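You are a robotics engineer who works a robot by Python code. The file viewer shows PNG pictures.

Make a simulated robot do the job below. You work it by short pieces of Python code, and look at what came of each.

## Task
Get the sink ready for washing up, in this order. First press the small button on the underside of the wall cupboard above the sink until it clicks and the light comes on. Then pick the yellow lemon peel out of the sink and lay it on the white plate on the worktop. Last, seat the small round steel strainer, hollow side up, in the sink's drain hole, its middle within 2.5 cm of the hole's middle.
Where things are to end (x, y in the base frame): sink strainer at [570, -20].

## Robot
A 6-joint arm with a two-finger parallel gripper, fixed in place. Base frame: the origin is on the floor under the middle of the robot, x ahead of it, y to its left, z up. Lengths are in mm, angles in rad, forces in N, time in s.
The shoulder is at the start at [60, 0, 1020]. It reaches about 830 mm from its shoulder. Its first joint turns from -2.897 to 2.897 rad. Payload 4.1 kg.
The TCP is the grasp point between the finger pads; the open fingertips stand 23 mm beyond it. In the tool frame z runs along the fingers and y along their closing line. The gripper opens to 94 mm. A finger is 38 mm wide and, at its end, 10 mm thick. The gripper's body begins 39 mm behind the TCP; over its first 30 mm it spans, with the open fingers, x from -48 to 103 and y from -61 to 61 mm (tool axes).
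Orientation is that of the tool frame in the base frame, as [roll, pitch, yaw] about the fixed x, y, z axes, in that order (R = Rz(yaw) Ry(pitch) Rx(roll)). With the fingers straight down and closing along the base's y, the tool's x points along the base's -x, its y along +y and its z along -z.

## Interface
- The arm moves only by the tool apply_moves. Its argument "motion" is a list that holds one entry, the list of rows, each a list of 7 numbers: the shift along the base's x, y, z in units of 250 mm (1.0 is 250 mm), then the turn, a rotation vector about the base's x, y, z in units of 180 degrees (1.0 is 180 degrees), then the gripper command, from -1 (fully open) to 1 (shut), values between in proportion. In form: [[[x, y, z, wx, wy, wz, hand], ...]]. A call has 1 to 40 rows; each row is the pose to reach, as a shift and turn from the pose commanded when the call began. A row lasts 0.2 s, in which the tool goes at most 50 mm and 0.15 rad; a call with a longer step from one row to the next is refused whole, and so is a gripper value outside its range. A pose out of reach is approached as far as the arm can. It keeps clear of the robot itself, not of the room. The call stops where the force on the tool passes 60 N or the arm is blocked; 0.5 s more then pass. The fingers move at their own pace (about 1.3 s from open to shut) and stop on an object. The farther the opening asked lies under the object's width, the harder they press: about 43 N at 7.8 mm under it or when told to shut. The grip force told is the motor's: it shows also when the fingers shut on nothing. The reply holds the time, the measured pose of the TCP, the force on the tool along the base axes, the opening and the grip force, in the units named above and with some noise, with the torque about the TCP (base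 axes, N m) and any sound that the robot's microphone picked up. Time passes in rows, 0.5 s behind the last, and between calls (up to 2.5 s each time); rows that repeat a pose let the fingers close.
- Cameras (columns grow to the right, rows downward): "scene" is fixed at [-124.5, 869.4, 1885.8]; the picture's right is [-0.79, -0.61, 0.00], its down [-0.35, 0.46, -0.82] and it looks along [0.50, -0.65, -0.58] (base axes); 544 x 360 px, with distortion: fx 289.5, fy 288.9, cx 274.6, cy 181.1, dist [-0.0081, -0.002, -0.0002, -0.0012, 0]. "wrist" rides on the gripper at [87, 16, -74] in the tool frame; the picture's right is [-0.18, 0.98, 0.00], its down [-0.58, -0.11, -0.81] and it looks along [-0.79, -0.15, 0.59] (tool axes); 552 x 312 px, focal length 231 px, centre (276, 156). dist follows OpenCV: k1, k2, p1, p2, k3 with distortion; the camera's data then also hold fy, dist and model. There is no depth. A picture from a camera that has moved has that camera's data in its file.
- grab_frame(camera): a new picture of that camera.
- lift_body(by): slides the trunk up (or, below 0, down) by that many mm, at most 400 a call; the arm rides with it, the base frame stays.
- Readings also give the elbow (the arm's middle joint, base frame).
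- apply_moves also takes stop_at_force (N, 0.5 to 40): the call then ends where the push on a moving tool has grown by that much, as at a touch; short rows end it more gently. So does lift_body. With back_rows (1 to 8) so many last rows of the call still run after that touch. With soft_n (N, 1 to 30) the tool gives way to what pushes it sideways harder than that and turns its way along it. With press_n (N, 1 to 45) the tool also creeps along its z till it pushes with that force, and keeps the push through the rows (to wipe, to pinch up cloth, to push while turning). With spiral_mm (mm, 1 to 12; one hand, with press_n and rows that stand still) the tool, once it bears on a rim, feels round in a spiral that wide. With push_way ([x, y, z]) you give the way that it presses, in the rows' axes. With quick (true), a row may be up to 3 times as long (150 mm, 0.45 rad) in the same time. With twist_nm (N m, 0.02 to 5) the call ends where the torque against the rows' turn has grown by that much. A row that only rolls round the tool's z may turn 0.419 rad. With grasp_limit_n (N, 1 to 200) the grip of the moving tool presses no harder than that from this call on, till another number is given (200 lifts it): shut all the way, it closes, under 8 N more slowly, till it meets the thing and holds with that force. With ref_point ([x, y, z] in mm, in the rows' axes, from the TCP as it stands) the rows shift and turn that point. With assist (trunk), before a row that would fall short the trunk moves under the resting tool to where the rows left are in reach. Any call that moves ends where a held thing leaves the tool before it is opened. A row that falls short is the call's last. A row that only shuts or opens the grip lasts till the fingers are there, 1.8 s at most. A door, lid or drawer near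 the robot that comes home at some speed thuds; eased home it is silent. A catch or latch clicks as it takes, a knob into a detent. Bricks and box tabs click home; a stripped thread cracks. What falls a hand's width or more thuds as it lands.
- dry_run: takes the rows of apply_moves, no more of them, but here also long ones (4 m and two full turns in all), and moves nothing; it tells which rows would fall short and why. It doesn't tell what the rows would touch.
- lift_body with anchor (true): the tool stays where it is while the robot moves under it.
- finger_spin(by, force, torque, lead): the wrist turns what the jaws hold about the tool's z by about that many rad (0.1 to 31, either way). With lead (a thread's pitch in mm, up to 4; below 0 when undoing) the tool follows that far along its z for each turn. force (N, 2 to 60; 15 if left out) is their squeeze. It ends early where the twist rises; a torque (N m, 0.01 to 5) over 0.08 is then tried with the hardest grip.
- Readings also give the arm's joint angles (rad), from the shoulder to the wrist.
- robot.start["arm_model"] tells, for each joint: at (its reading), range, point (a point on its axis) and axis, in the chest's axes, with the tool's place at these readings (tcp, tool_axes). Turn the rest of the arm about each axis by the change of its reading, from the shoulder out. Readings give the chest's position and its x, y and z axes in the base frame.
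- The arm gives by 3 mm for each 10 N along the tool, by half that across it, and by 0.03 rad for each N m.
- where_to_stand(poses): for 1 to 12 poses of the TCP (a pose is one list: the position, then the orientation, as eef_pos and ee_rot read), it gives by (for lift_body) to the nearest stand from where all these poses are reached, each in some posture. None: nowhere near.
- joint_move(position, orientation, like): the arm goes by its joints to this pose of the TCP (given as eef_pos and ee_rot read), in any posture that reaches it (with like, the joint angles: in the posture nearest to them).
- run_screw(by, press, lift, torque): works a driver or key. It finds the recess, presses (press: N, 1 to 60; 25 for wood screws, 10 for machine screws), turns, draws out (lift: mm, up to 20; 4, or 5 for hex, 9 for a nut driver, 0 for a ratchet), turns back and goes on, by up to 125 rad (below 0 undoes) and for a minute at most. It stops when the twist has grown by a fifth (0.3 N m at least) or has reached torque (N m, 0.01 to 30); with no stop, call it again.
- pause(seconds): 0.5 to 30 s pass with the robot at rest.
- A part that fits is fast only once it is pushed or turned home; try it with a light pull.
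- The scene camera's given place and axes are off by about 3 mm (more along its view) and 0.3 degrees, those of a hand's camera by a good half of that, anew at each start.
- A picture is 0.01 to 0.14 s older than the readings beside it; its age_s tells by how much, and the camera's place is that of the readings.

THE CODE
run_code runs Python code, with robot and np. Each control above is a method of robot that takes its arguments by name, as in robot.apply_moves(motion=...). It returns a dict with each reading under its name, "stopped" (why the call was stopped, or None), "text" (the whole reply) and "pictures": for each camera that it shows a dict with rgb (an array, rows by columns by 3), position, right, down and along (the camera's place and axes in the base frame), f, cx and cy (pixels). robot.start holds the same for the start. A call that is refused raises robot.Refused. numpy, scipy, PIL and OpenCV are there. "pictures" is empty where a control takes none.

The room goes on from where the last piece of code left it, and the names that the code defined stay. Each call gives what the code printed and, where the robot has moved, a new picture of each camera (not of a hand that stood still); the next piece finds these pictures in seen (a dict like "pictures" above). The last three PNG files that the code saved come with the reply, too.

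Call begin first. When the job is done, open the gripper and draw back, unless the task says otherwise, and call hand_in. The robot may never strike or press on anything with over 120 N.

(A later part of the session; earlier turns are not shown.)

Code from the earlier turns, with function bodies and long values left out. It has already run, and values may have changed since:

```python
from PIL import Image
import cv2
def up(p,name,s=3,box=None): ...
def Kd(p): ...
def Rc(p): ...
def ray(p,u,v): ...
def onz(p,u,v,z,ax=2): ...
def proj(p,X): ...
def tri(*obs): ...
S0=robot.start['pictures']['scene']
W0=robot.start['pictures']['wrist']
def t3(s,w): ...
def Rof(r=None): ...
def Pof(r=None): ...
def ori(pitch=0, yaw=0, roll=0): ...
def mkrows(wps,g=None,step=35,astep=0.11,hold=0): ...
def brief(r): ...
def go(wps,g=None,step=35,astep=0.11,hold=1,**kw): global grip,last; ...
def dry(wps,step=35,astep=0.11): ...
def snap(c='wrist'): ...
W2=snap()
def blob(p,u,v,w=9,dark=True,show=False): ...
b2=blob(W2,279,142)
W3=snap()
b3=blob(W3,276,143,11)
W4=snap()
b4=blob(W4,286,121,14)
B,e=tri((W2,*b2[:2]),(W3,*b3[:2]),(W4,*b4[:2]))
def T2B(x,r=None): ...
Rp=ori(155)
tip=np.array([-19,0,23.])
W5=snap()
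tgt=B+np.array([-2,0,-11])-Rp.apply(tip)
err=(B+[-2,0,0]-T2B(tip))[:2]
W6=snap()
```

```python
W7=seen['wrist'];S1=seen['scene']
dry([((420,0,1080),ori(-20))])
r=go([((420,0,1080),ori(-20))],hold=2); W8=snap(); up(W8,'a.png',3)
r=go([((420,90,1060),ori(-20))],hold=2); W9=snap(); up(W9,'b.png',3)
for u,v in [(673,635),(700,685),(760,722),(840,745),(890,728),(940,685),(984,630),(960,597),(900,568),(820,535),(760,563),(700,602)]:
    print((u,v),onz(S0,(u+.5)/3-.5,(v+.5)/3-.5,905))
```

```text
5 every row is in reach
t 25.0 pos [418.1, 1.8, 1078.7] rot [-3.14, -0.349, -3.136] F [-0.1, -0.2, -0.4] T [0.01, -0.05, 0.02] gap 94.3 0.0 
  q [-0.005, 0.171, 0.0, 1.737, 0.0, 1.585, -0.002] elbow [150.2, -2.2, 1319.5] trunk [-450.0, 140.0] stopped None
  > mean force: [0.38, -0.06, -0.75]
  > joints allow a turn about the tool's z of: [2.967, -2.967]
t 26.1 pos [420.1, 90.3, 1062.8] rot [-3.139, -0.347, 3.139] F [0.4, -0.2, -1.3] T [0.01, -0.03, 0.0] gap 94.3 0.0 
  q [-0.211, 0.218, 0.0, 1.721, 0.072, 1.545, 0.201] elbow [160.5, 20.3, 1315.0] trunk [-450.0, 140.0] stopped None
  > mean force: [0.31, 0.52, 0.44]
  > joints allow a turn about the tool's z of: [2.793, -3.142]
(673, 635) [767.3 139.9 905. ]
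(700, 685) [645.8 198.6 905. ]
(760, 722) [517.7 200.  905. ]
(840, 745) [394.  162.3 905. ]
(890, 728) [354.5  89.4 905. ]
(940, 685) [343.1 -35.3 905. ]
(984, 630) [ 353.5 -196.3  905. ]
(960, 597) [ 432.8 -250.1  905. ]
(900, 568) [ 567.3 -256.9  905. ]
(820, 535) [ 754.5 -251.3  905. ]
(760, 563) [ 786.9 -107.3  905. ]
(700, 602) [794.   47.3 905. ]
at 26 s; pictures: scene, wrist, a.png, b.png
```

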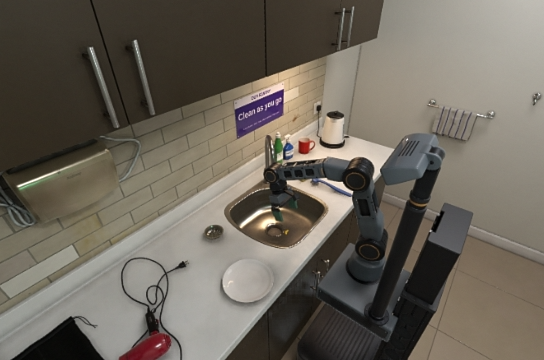

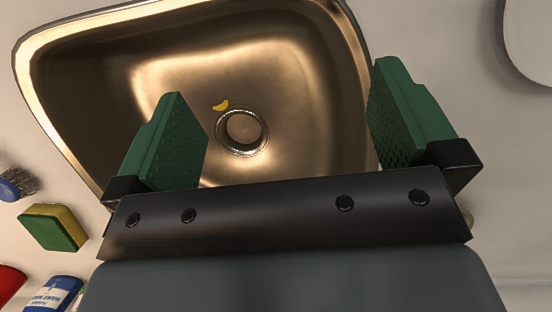

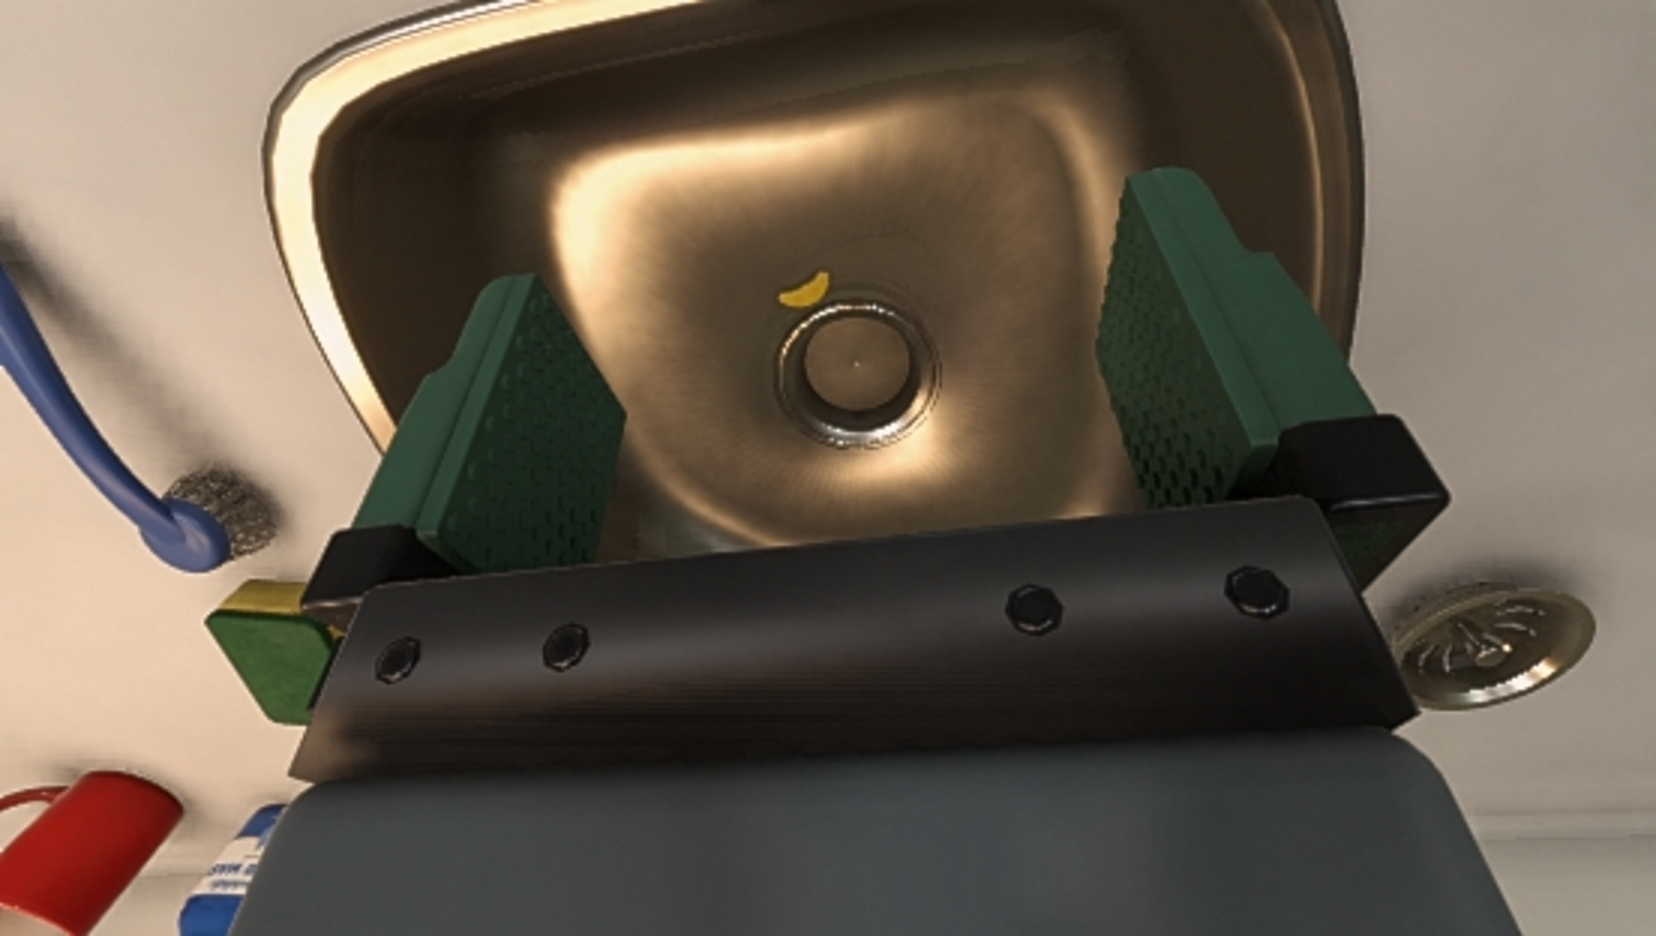

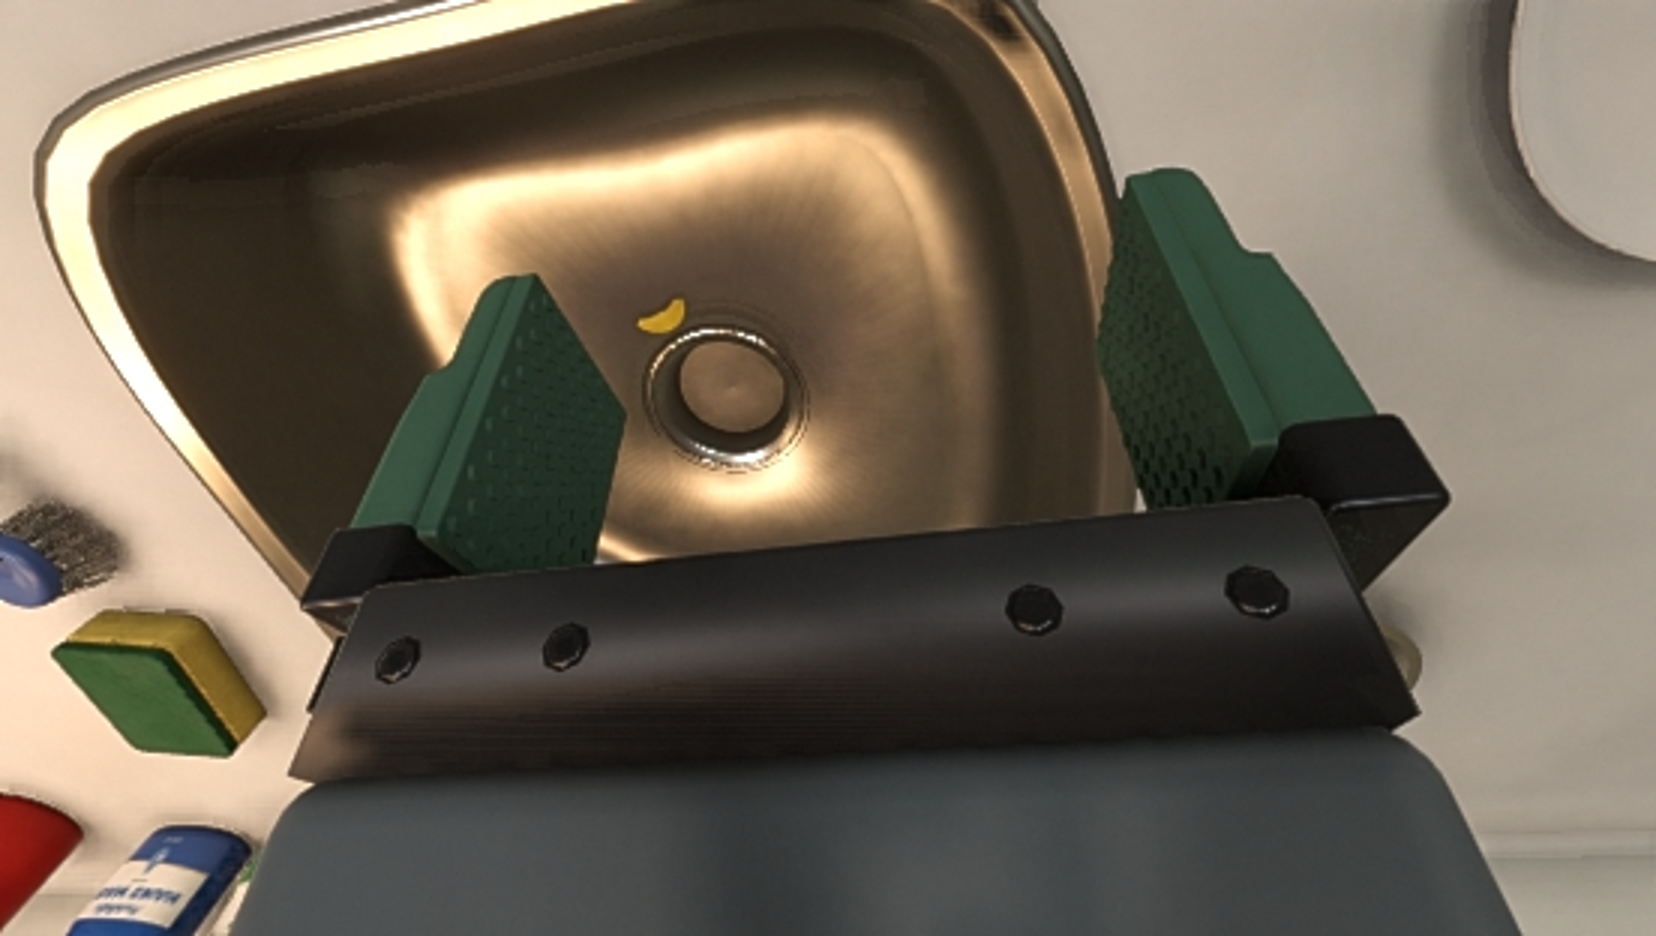

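```python
def q(u,v,s=3,o=(0,0)): return ((u+.5)/s-.5+o[0],(v+.5)/s-.5+o[1])
def yellow(p,box=None):
    h=cv2.cvtColor(p['rgb'],cv2.COLOR_RGB2HSV)
    m=((h[...,0]>=18)&(h[...,0]<=32)&(h[...,1]>165)&(h[...,2]>80)).astype(np.uint8)
    if box:
        mm=np.zeros_like(m);mm[box[1]:box[3],box[0]:box[2]]=1;m*=mm
    n,lab,st,cen=cv2.connectedComponentsWithStats(m)
    k=1+np.argmax(st[1:,4]); return cen[k],lab==k
c8,m8=yellow(W8,(240,70,300,120));c9,m9=yellow(W9,(190,80,250,130))
print(c8,c9,tri((W8,*c8),(W9,*c9)))
print('tipA',tri((W8,*q(779,297)),(W9,*q(638,323))))
print('tipB',tri((W8,*q(826,271)),(W9,*q(682,299))))
print('drain bottom',tri((W8,*q(857,364)),(W9,*q(732,385)),(W0,*q(990,70))))
print('drain ring',tri((W8,*q(858,371)),(W9,*q(726,395)),(W0,*q(997,77))))
print('rim corner',tri((W8,*q(311,178)),(W9,*q(88,187))),tri((W8,*q(321,135)),(W9,*q(107,154))))
for u,v in [(311,178),(321,135),(350,103),(450,62),(700,2)]: print(onz(W8,*q(u,v),905))
up(W8,'a.png',10,(245,75,325,155));up(W9,'b.png',10,(200,85,280,165))
```

```text
[268.5  97.5] [221.4 106. ] (array([502.8, -46. , 764.8]), array([0.1, 0.1]))
tipA (array([502. , -63. , 766.6]), array([0.1, 0.1]))
tipB (array([491.2, -31.6, 765.6]), array([0.5, 0.5]))
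drain bottom (array([567.4, -25.3, 735.3]), array([0.9, 0.5, 0.3]))
drain ring (array([561.8, -23.4, 759.8]), array([0.7, 0.4, 0.5]))
rim corner (array([ 376.6, -223.5,  882.8]), array([6.4, 6.4])) (array([ 364.6, -225.5,  863.5]), array([4.3, 4.3]))
[ 381.3 -207.1  905. ]
[ 368. -194.  905.]
[ 360.  -176.8  905. ]
[ 354.1 -133.2  905. ]
[352.1 -40.6 905. ]
at 26 s; pictures: a.png, b.png
```

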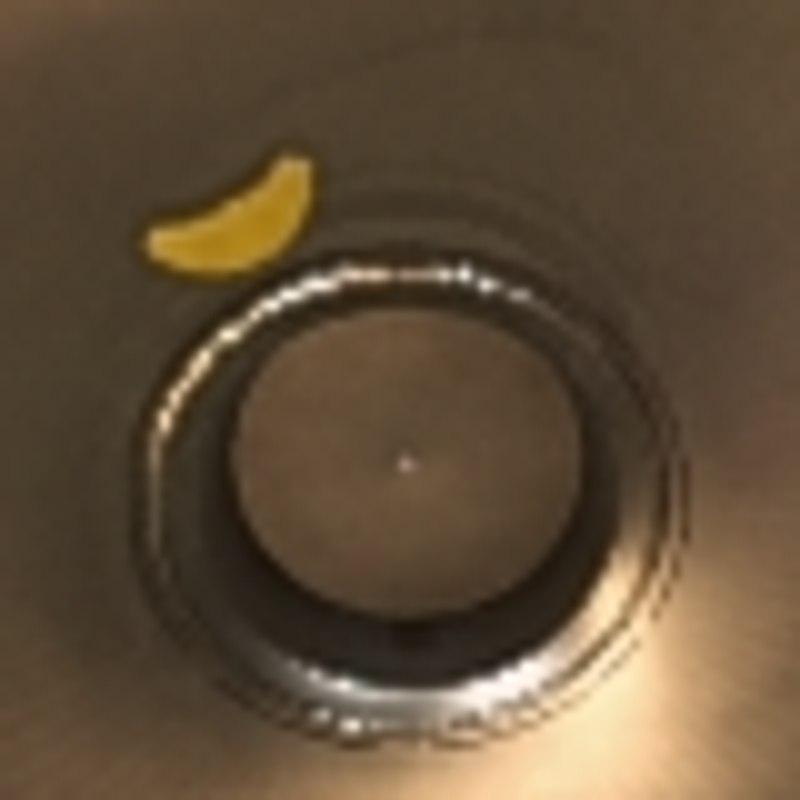

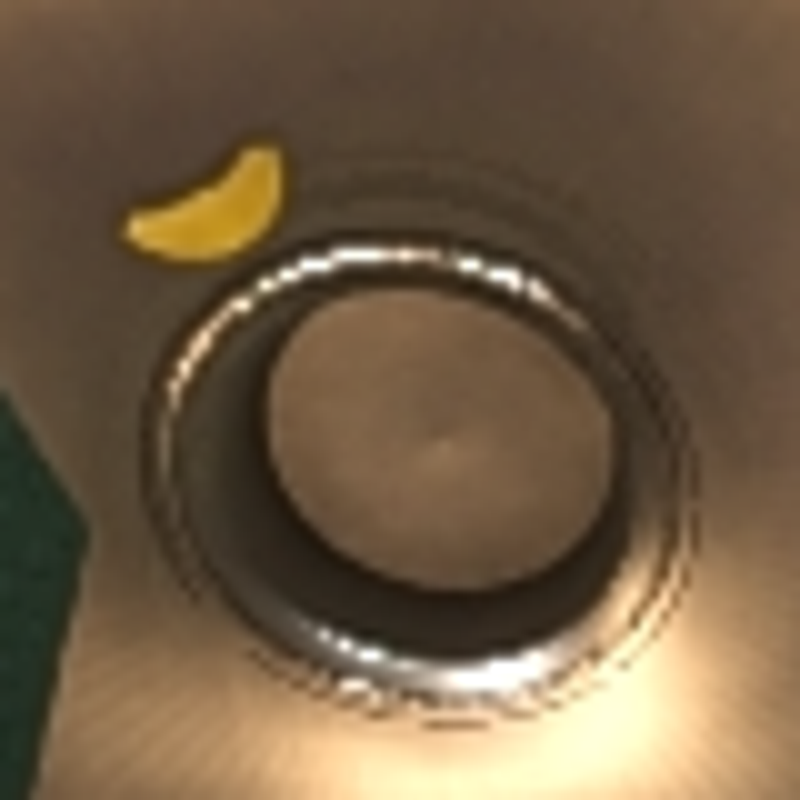

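```python
Rg=ori(0,-71)
dry([((450,0,1000),ori(0,-35)),((480,-30,930),Rg),((502,-46,860),Rg),((502,-46,780),Rg)])
r=go([((450,0,1000),ori(0,-35)),((480,-30,930),Rg)],hold=2); W10=snap(); up(W10,'a.png',3)
up(snap('scene'),'b.png',5,(200,110,400,270))
```

```text
19 every row is in reach
t 29.2 pos [482.6, -30.4, 928.0] rot [-3.14, -0.003, 1.9] F [-0.1, 0.2, -0.2] T [0.0, 0.01, 0.03] gap 94.3 0.1 
  q [0.073, 0.368, 0.0, 1.916, 0.003, 0.86, 1.166] elbow [207.7, -13.5, 1296.5] trunk [-450.0, 140.0] stopped None
  > mean force: [-0.1, -0.08, -0.01]
  > joints allow a turn about the tool's z of: [1.745, -4.189]
at 29 s; pictures: scene, wrist, a.png, b.png
```

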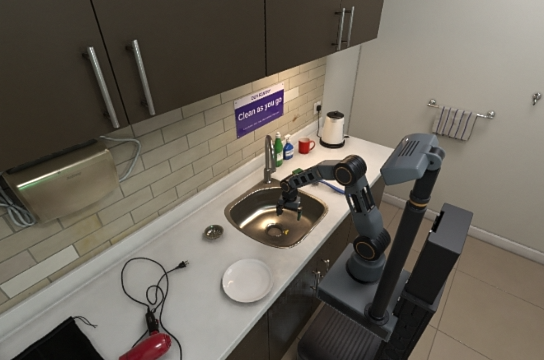

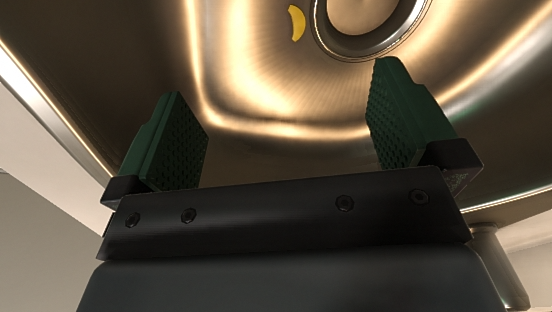

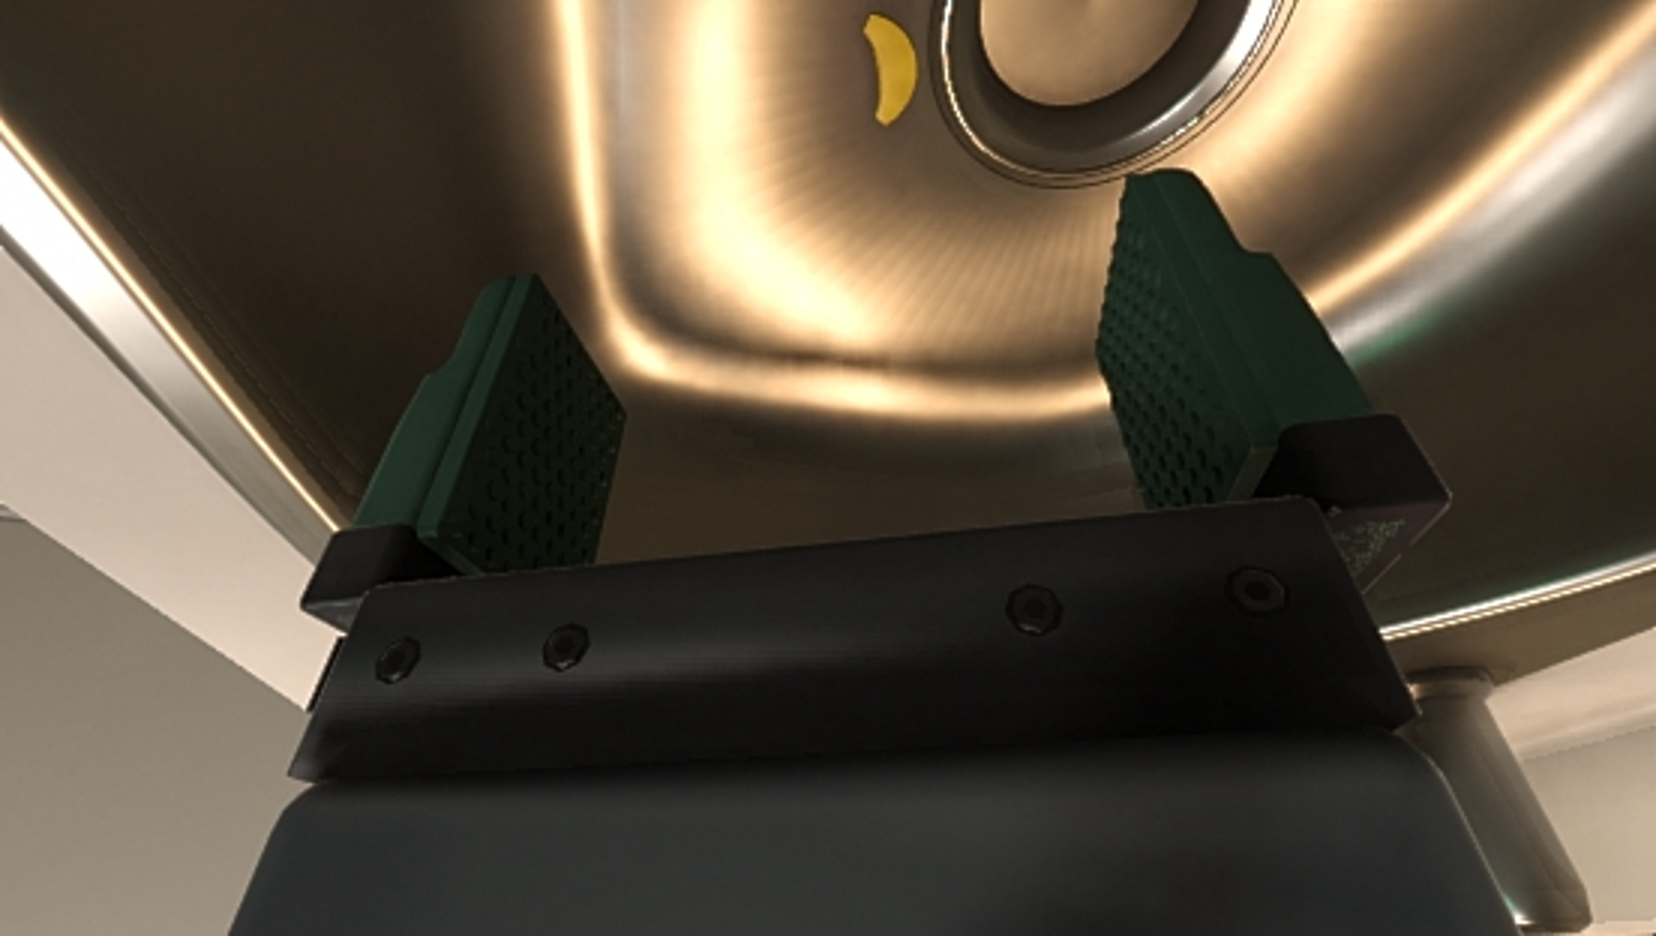

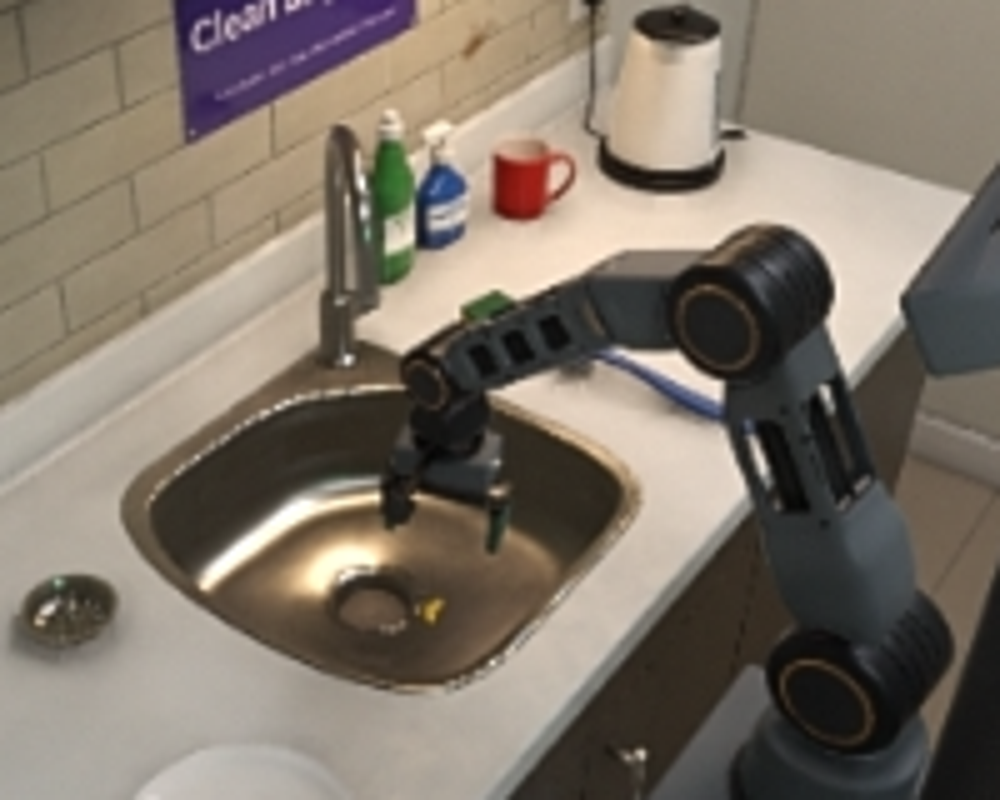

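```python
c10,m10=yellow(W10,(280,0,310,50))
Pp,e=tri((W8,*c8),(W9,*c9),(W10,*c10));print(Pp,e)
A,e=tri((W8,*q(779,297)),(W9,*q(638,323)),(W10,*q(886,124)));print(A,e)
Bt,e=tri((W8,*q(823,271)),(W9,*q(678,299)),(W10,*q(873,16)));print(Bt,e)
def g_of(mm): return 1-2*mm/94
r=go([((501,-47,835),Rg)],g=g_of(42),step=25,hold=3); W11=snap(); up(W11,'a.png',3)
```

```text
[505.4 -47.3 756.6] [0.3 1.7 1.7]
[506.4 -66.3 754.9] [1.  1.7 1.1]
[495.6 -35.9 751.4] [1.  3.  2.3]
t 30.7 pos [498.7, -49.4, 834.6] rot [3.134, 0.001, 1.902] F [-0.4, -0.2, -0.1] T [0.02, 0.0, -0.02] gap 41.9 0.0 
  q [0.113, 0.604, 0.0, 1.887, 0.003, 0.644, 1.124] elbow [265.0, -25.3, 1255.5] trunk [-450.0, 140.0] stopped None
  > mean force: [0.45, -0.23, -0.24]
  > joints allow a turn about the tool's z of: [1.745, -4.014]
at 31 s; pictures: scene, wrist, a.png
```

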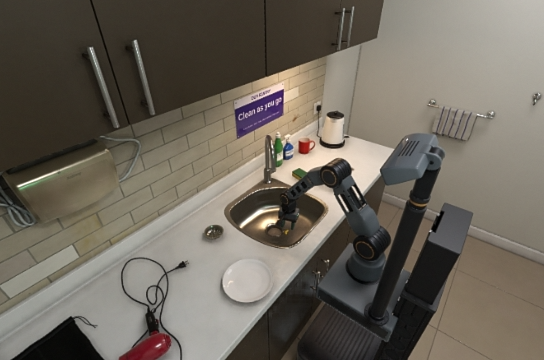

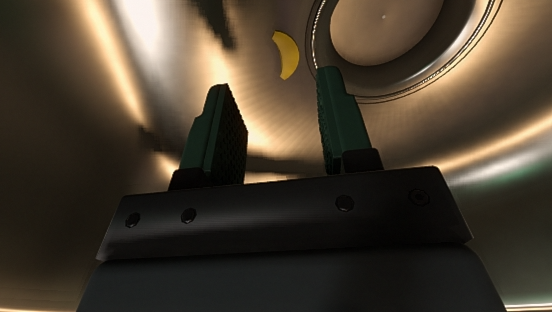

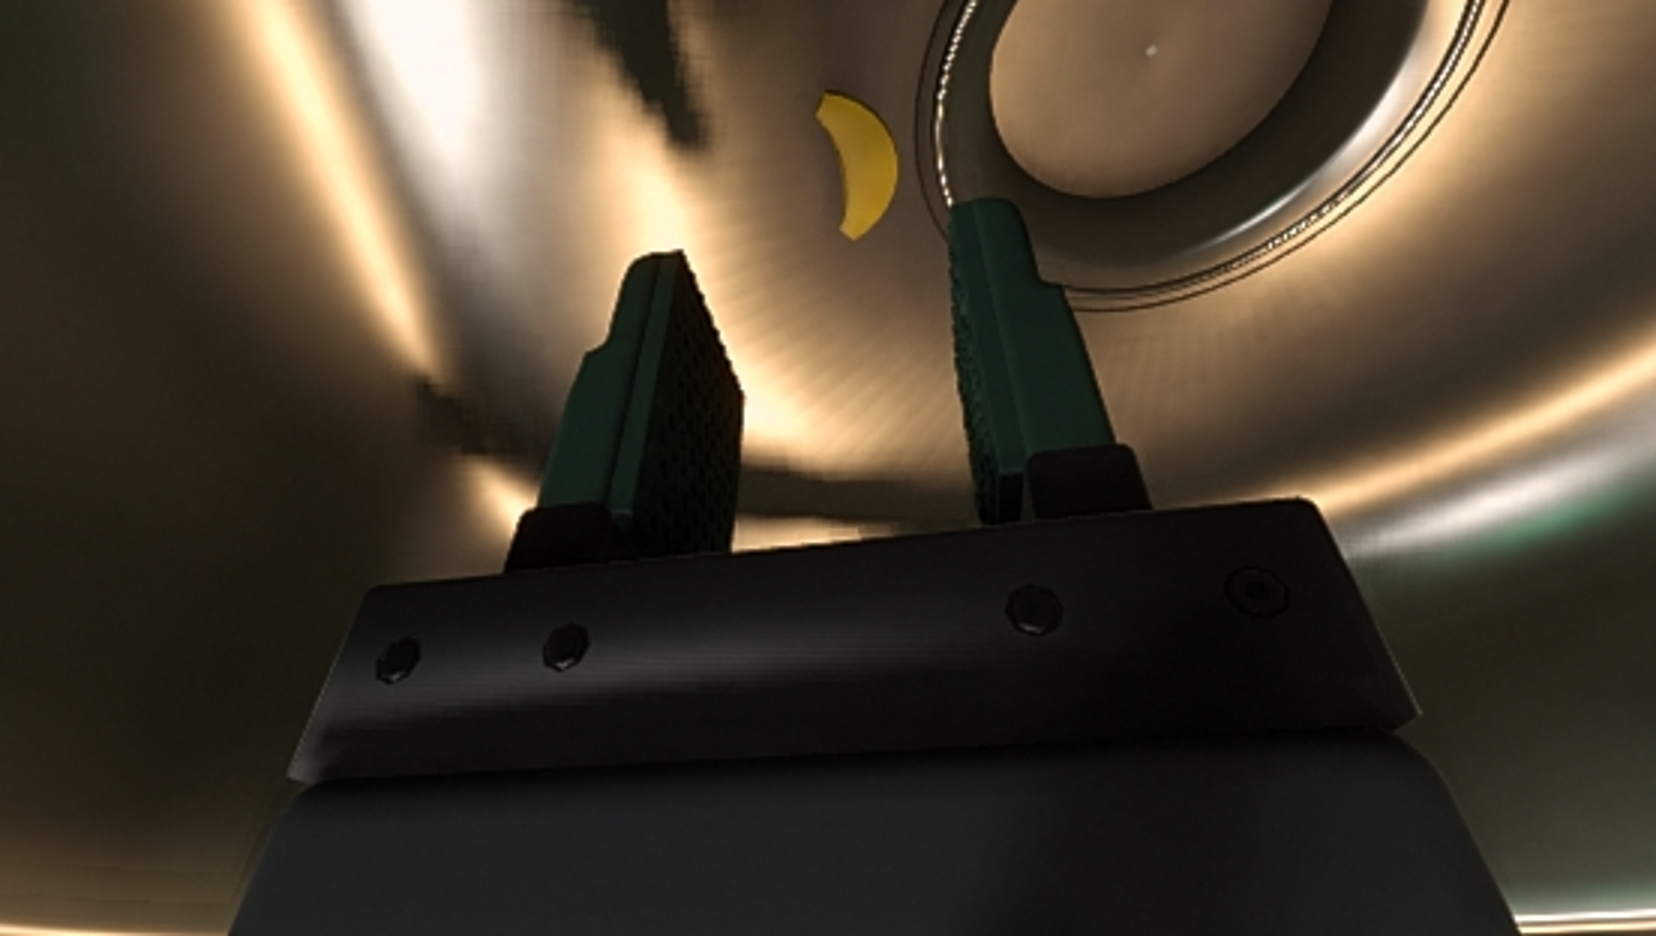

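```python
print('A',tri((W10,*q(886,125)),(W11,*q(853,239))),tri((W8,*q(779,297)),(W9,*q(638,323)),(W10,*q(886,124)),(W11,*q(853,239))))
print('B',tri((W10,*q(871,15)),(W11,*q(827,93))),tri((W8,*q(826,271)),(W9,*q(682,299)),(W10,*q(871,15)),(W11,*q(827,93))))
print('drain',tri((W8,*q(857,364)),(W9,*q(732,385)),(W0,*q(990,70)),(W11,*q(1151,50))))
c11,m11=yellow(W11,(265,25,305,85))
print(c11,tri((W8,*c8),(W9,*c9),(W10,*c10),(W11,*c11)))
for z in (750,756,762):
    print(z,[onz(W11,*q(u,v),z)[:2] for u,v in [(827,93),(816,115),(842,170),(840,226),(853,239),(897,170)]])
up(W11,'a.png',12,(255,20,325,90));up(W10,'b.png',12,(265,0,335,55))
```

```text
A (array([506.5, -59.6, 767.9]), array([1.1, 1.1])) (array([507.1, -66.5, 755.7]), array([1.7, 1.8, 1.1, 2.7]))
B (array([496.1, -30.9, 759.8]), array([1.4, 1.4])) (array([496.2, -34.5, 751.7]), array([1.6, 1.8, 1.3, 1.9]))
drain (array([570.1, -25.1, 732.1]), array([0.4, 2.2, 1.4, 3.7]))
[286.7  53.5] (array([506.6, -48.2, 754. ]), array([0.5, 1.9, 1.9, 1.4]))
750 [array([498.2, -35.9]), array([496.4, -41.1]), array([504.4, -53.4]), array([506.3, -68.8]), array([510.4, -72.2]), array([517.6, -51.5])]
756 [array([497.7, -33.1]), array([496. , -38.1]), array([503.7, -49.9]), array([505.6, -64.7]), array([509.5, -68. ]), array([516.4, -48.1])]
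762 [array([497.3, -30.3]), array([495.6, -35.1]), array([503. , -46.5]), array([504.8, -60.7]), array([508.5, -63.9]), array([515.2, -44.7])]
at 31 s; pictures: a.png, b.png
```

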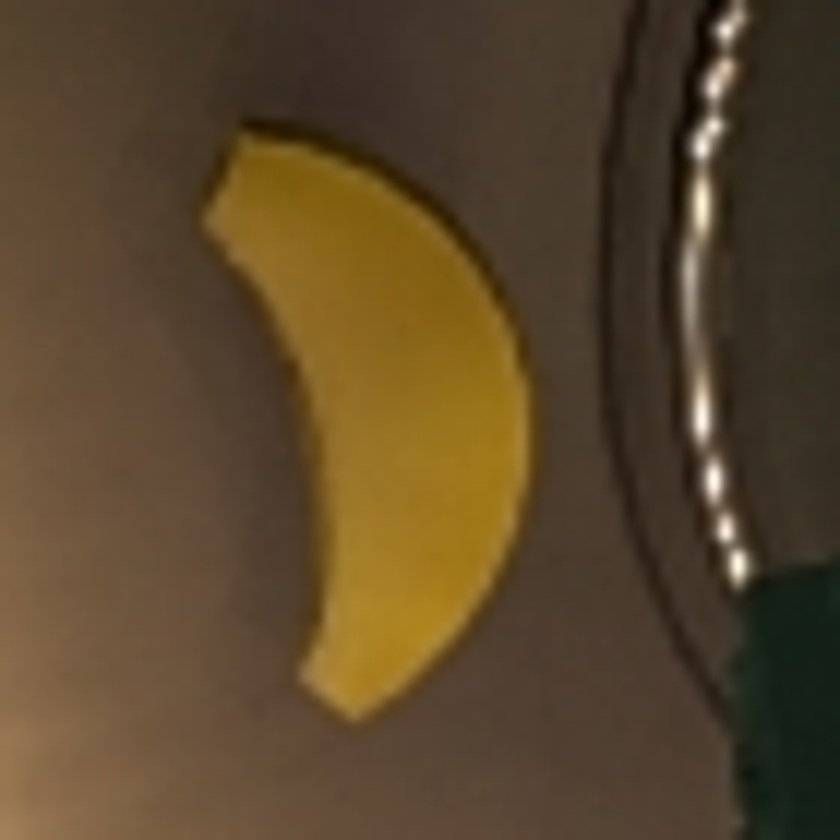

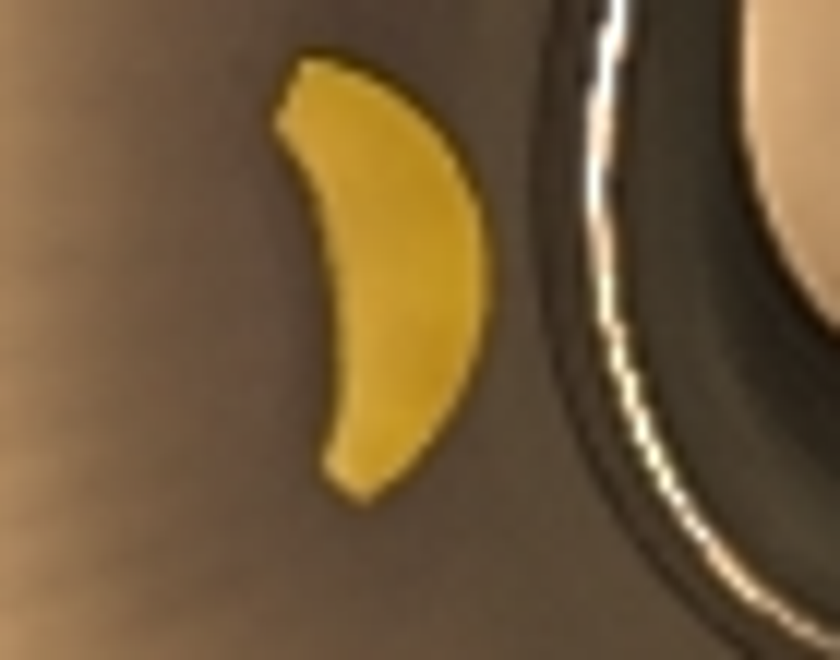

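```python
Rg=ori(0,-71.5)
r=go([((507,-49,795),Rg)],g=g_of(32),step=15,hold=3); W12=snap(); up(W12,'a.png',6,(200,30,370,170))
c12,m12=yellow(W12,(250,40,320,130))
print(tri((W10,*c10),(W11,*c11),(W12,*c12)),onz(W12,*c12,755))
r=go([((507,-49,768),Rg)],step=1.0,hold=0,stop_at_force=3)
W13=snap(); up(W13,'b.png',6,(200,30,370,170))
```

```text
t 32.0 pos [506.5, -50.4, 794.8] rot [-3.138, 0.003, 1.892] F [0.6, -0.3, -0.8] T [0.0, -0.02, 0.0] gap 31.6 0.1 
  q [0.11, 0.717, 0.0, 1.834, -0.007, 0.592, 1.145] elbow [291.9, -29.3, 1234.8] trunk [-450.0, 140.0] stopped None
  > mean force: [0.06, -0.01, -0.28]
  > joints allow a turn about the tool's z of: [1.745, -4.014]
(array([504.9, -42.1, 764.7]), array([1. , 1.6, 0.7])) [505.1 -49.3 755. ]
t 34.7 pos [509.1, -46.8, 788.0] rot [-3.138, 0.003, 1.892] F [0.6, -0.6, 0.6] T [0.02, 0.0, -0.04] gap 31.6 0.0 
  q [0.105, 0.737, 0.0, 1.824, -0.007, 0.585, 1.152] elbow [295.2, -24.1, 1228.1] trunk [-450.0, 140.0] stopped stopped in row 11: the force on the tool changed by as much as was asked; the commanded pose now lies on the row's line, as far along as the tool got
  > joints allow a turn about the tool's z of: [1.745, -4.014]
  > stopped in row 11: the force on the tool changed by as much as was asked; the commanded pose now lies on the row's line, as far along as the tool got
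at 35 s; pictures: scene, wrist, a.png, b.png
```

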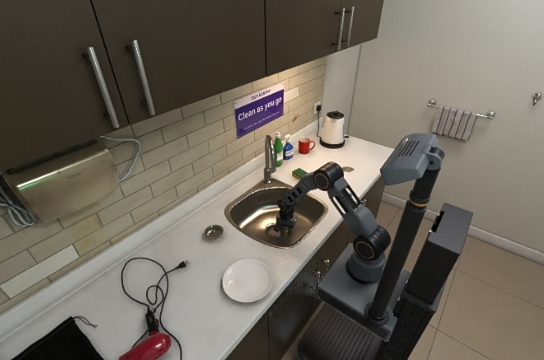

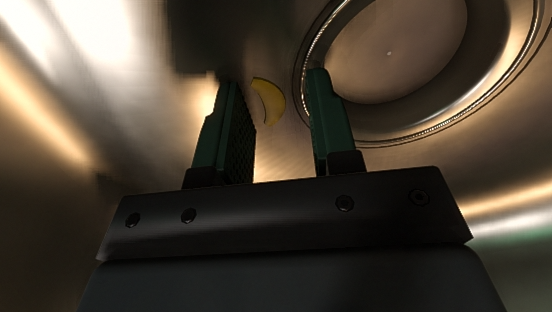

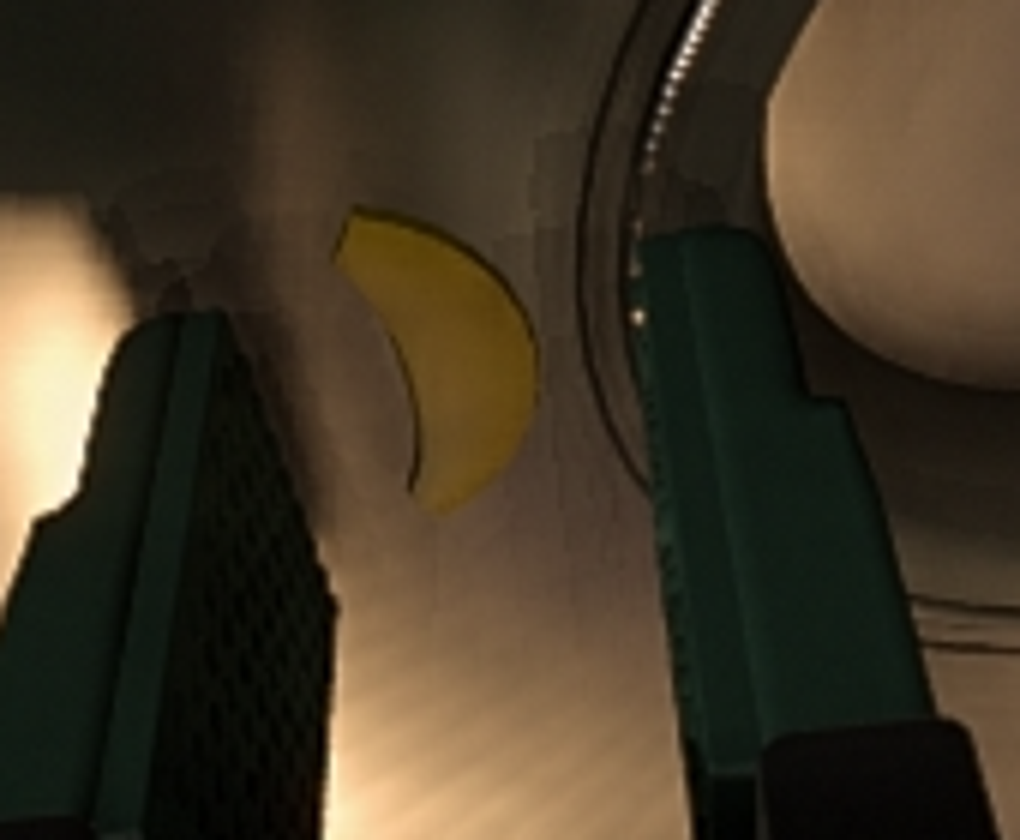

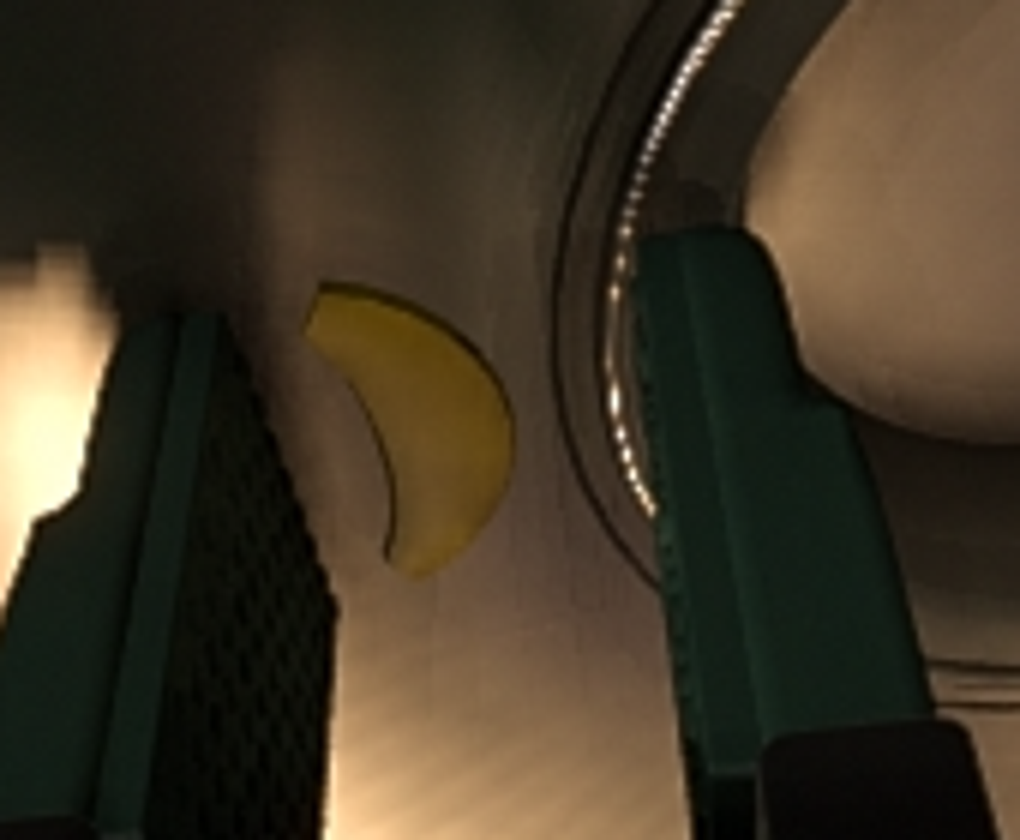

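```python
from scipy.optimize import least_squares
from scipy.ndimage import map_coordinates
o=(200,30)
corn={ 'B1':[(W10,q(305,62,12,(265,0))),(W11,q(240,135,12,(255,20))),(W12,q(352,218,6,o)),(W13,q(320,294,6,o))],
 'B2':[(W10,q(274,120,12,(265,0))),(W11,q(202,217,12,(255,20))),(W12,q(334,262,6,o)),(W13,q(305,334,6,o))],
 'A1':[(W10,q(321,468,12,(265,0))),(W11,q(300,682,12,(255,20))),(W12,q(412,493,6,o)),(W13,q(388,560,6,o))],
 'A2':[(W10,q(362,505,12,(265,0))),(W11,q(354,724,12,(255,20))),(W12,q(440,517,6,o)),(W13,q(416,580,6,o))]}
for k,v in corn.items(): print(k,tri(*[(p,*uv) for p,uv in v]))
def ringpts(p,c,R,ang):
    P=np.array([[c[0]+R*np.cos(a),c[1]+R*np.sin(a),c[2]] for a in ang]); return proj(p,P)
def overlay(p,name,curves,s=4,box=None,gam=0.7):
    im=(255*(p['rgb']/255.)**gam).astype(np.uint8)
    box=box or (0,0,im.shape[1],im.shape[0])
    im=np.array(Image.fromarray(im).crop(box).resize(((box[2]-box[0])*s,(box[3]-box[1])*s),Image.BICUBIC))
    for c in curves:
        for u,v in c:
            if abs(u)<5000 and abs(v)<5000: cv2.circle(im,(int((u-box[0]+.5)*s),int((v-box[1]+.5)*s)),2,(255,0,0),-1)
    Image.fromarray(im).save(name)
ang=np.linspace(0,2*np.pi,48)
for p,n in [(W10,'a.png'),(W11,'b.png'),(W13,'c.png')]:
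    overlay(p,n,[ringpts(p,(566,-23,758),52,ang)],5,(260,0,552,160))
```

```text
B1 (array([494.9, -27.6, 768.1]), array([1.1, 1.5, 0.6, 0.2]))
B2 (array([493.7, -32.2, 767.3]), array([1.3, 1.4, 0.6, 0.4]))
A1 (array([502.9, -58.2, 766.7]), array([1.6, 1.4, 0.3, 0.5]))
A2 (array([506.3, -60.3, 767.4]), array([1.1, 1.5, 0.6, 0.3]))
at 35 s; pictures: a.png, b.png, c.png
```

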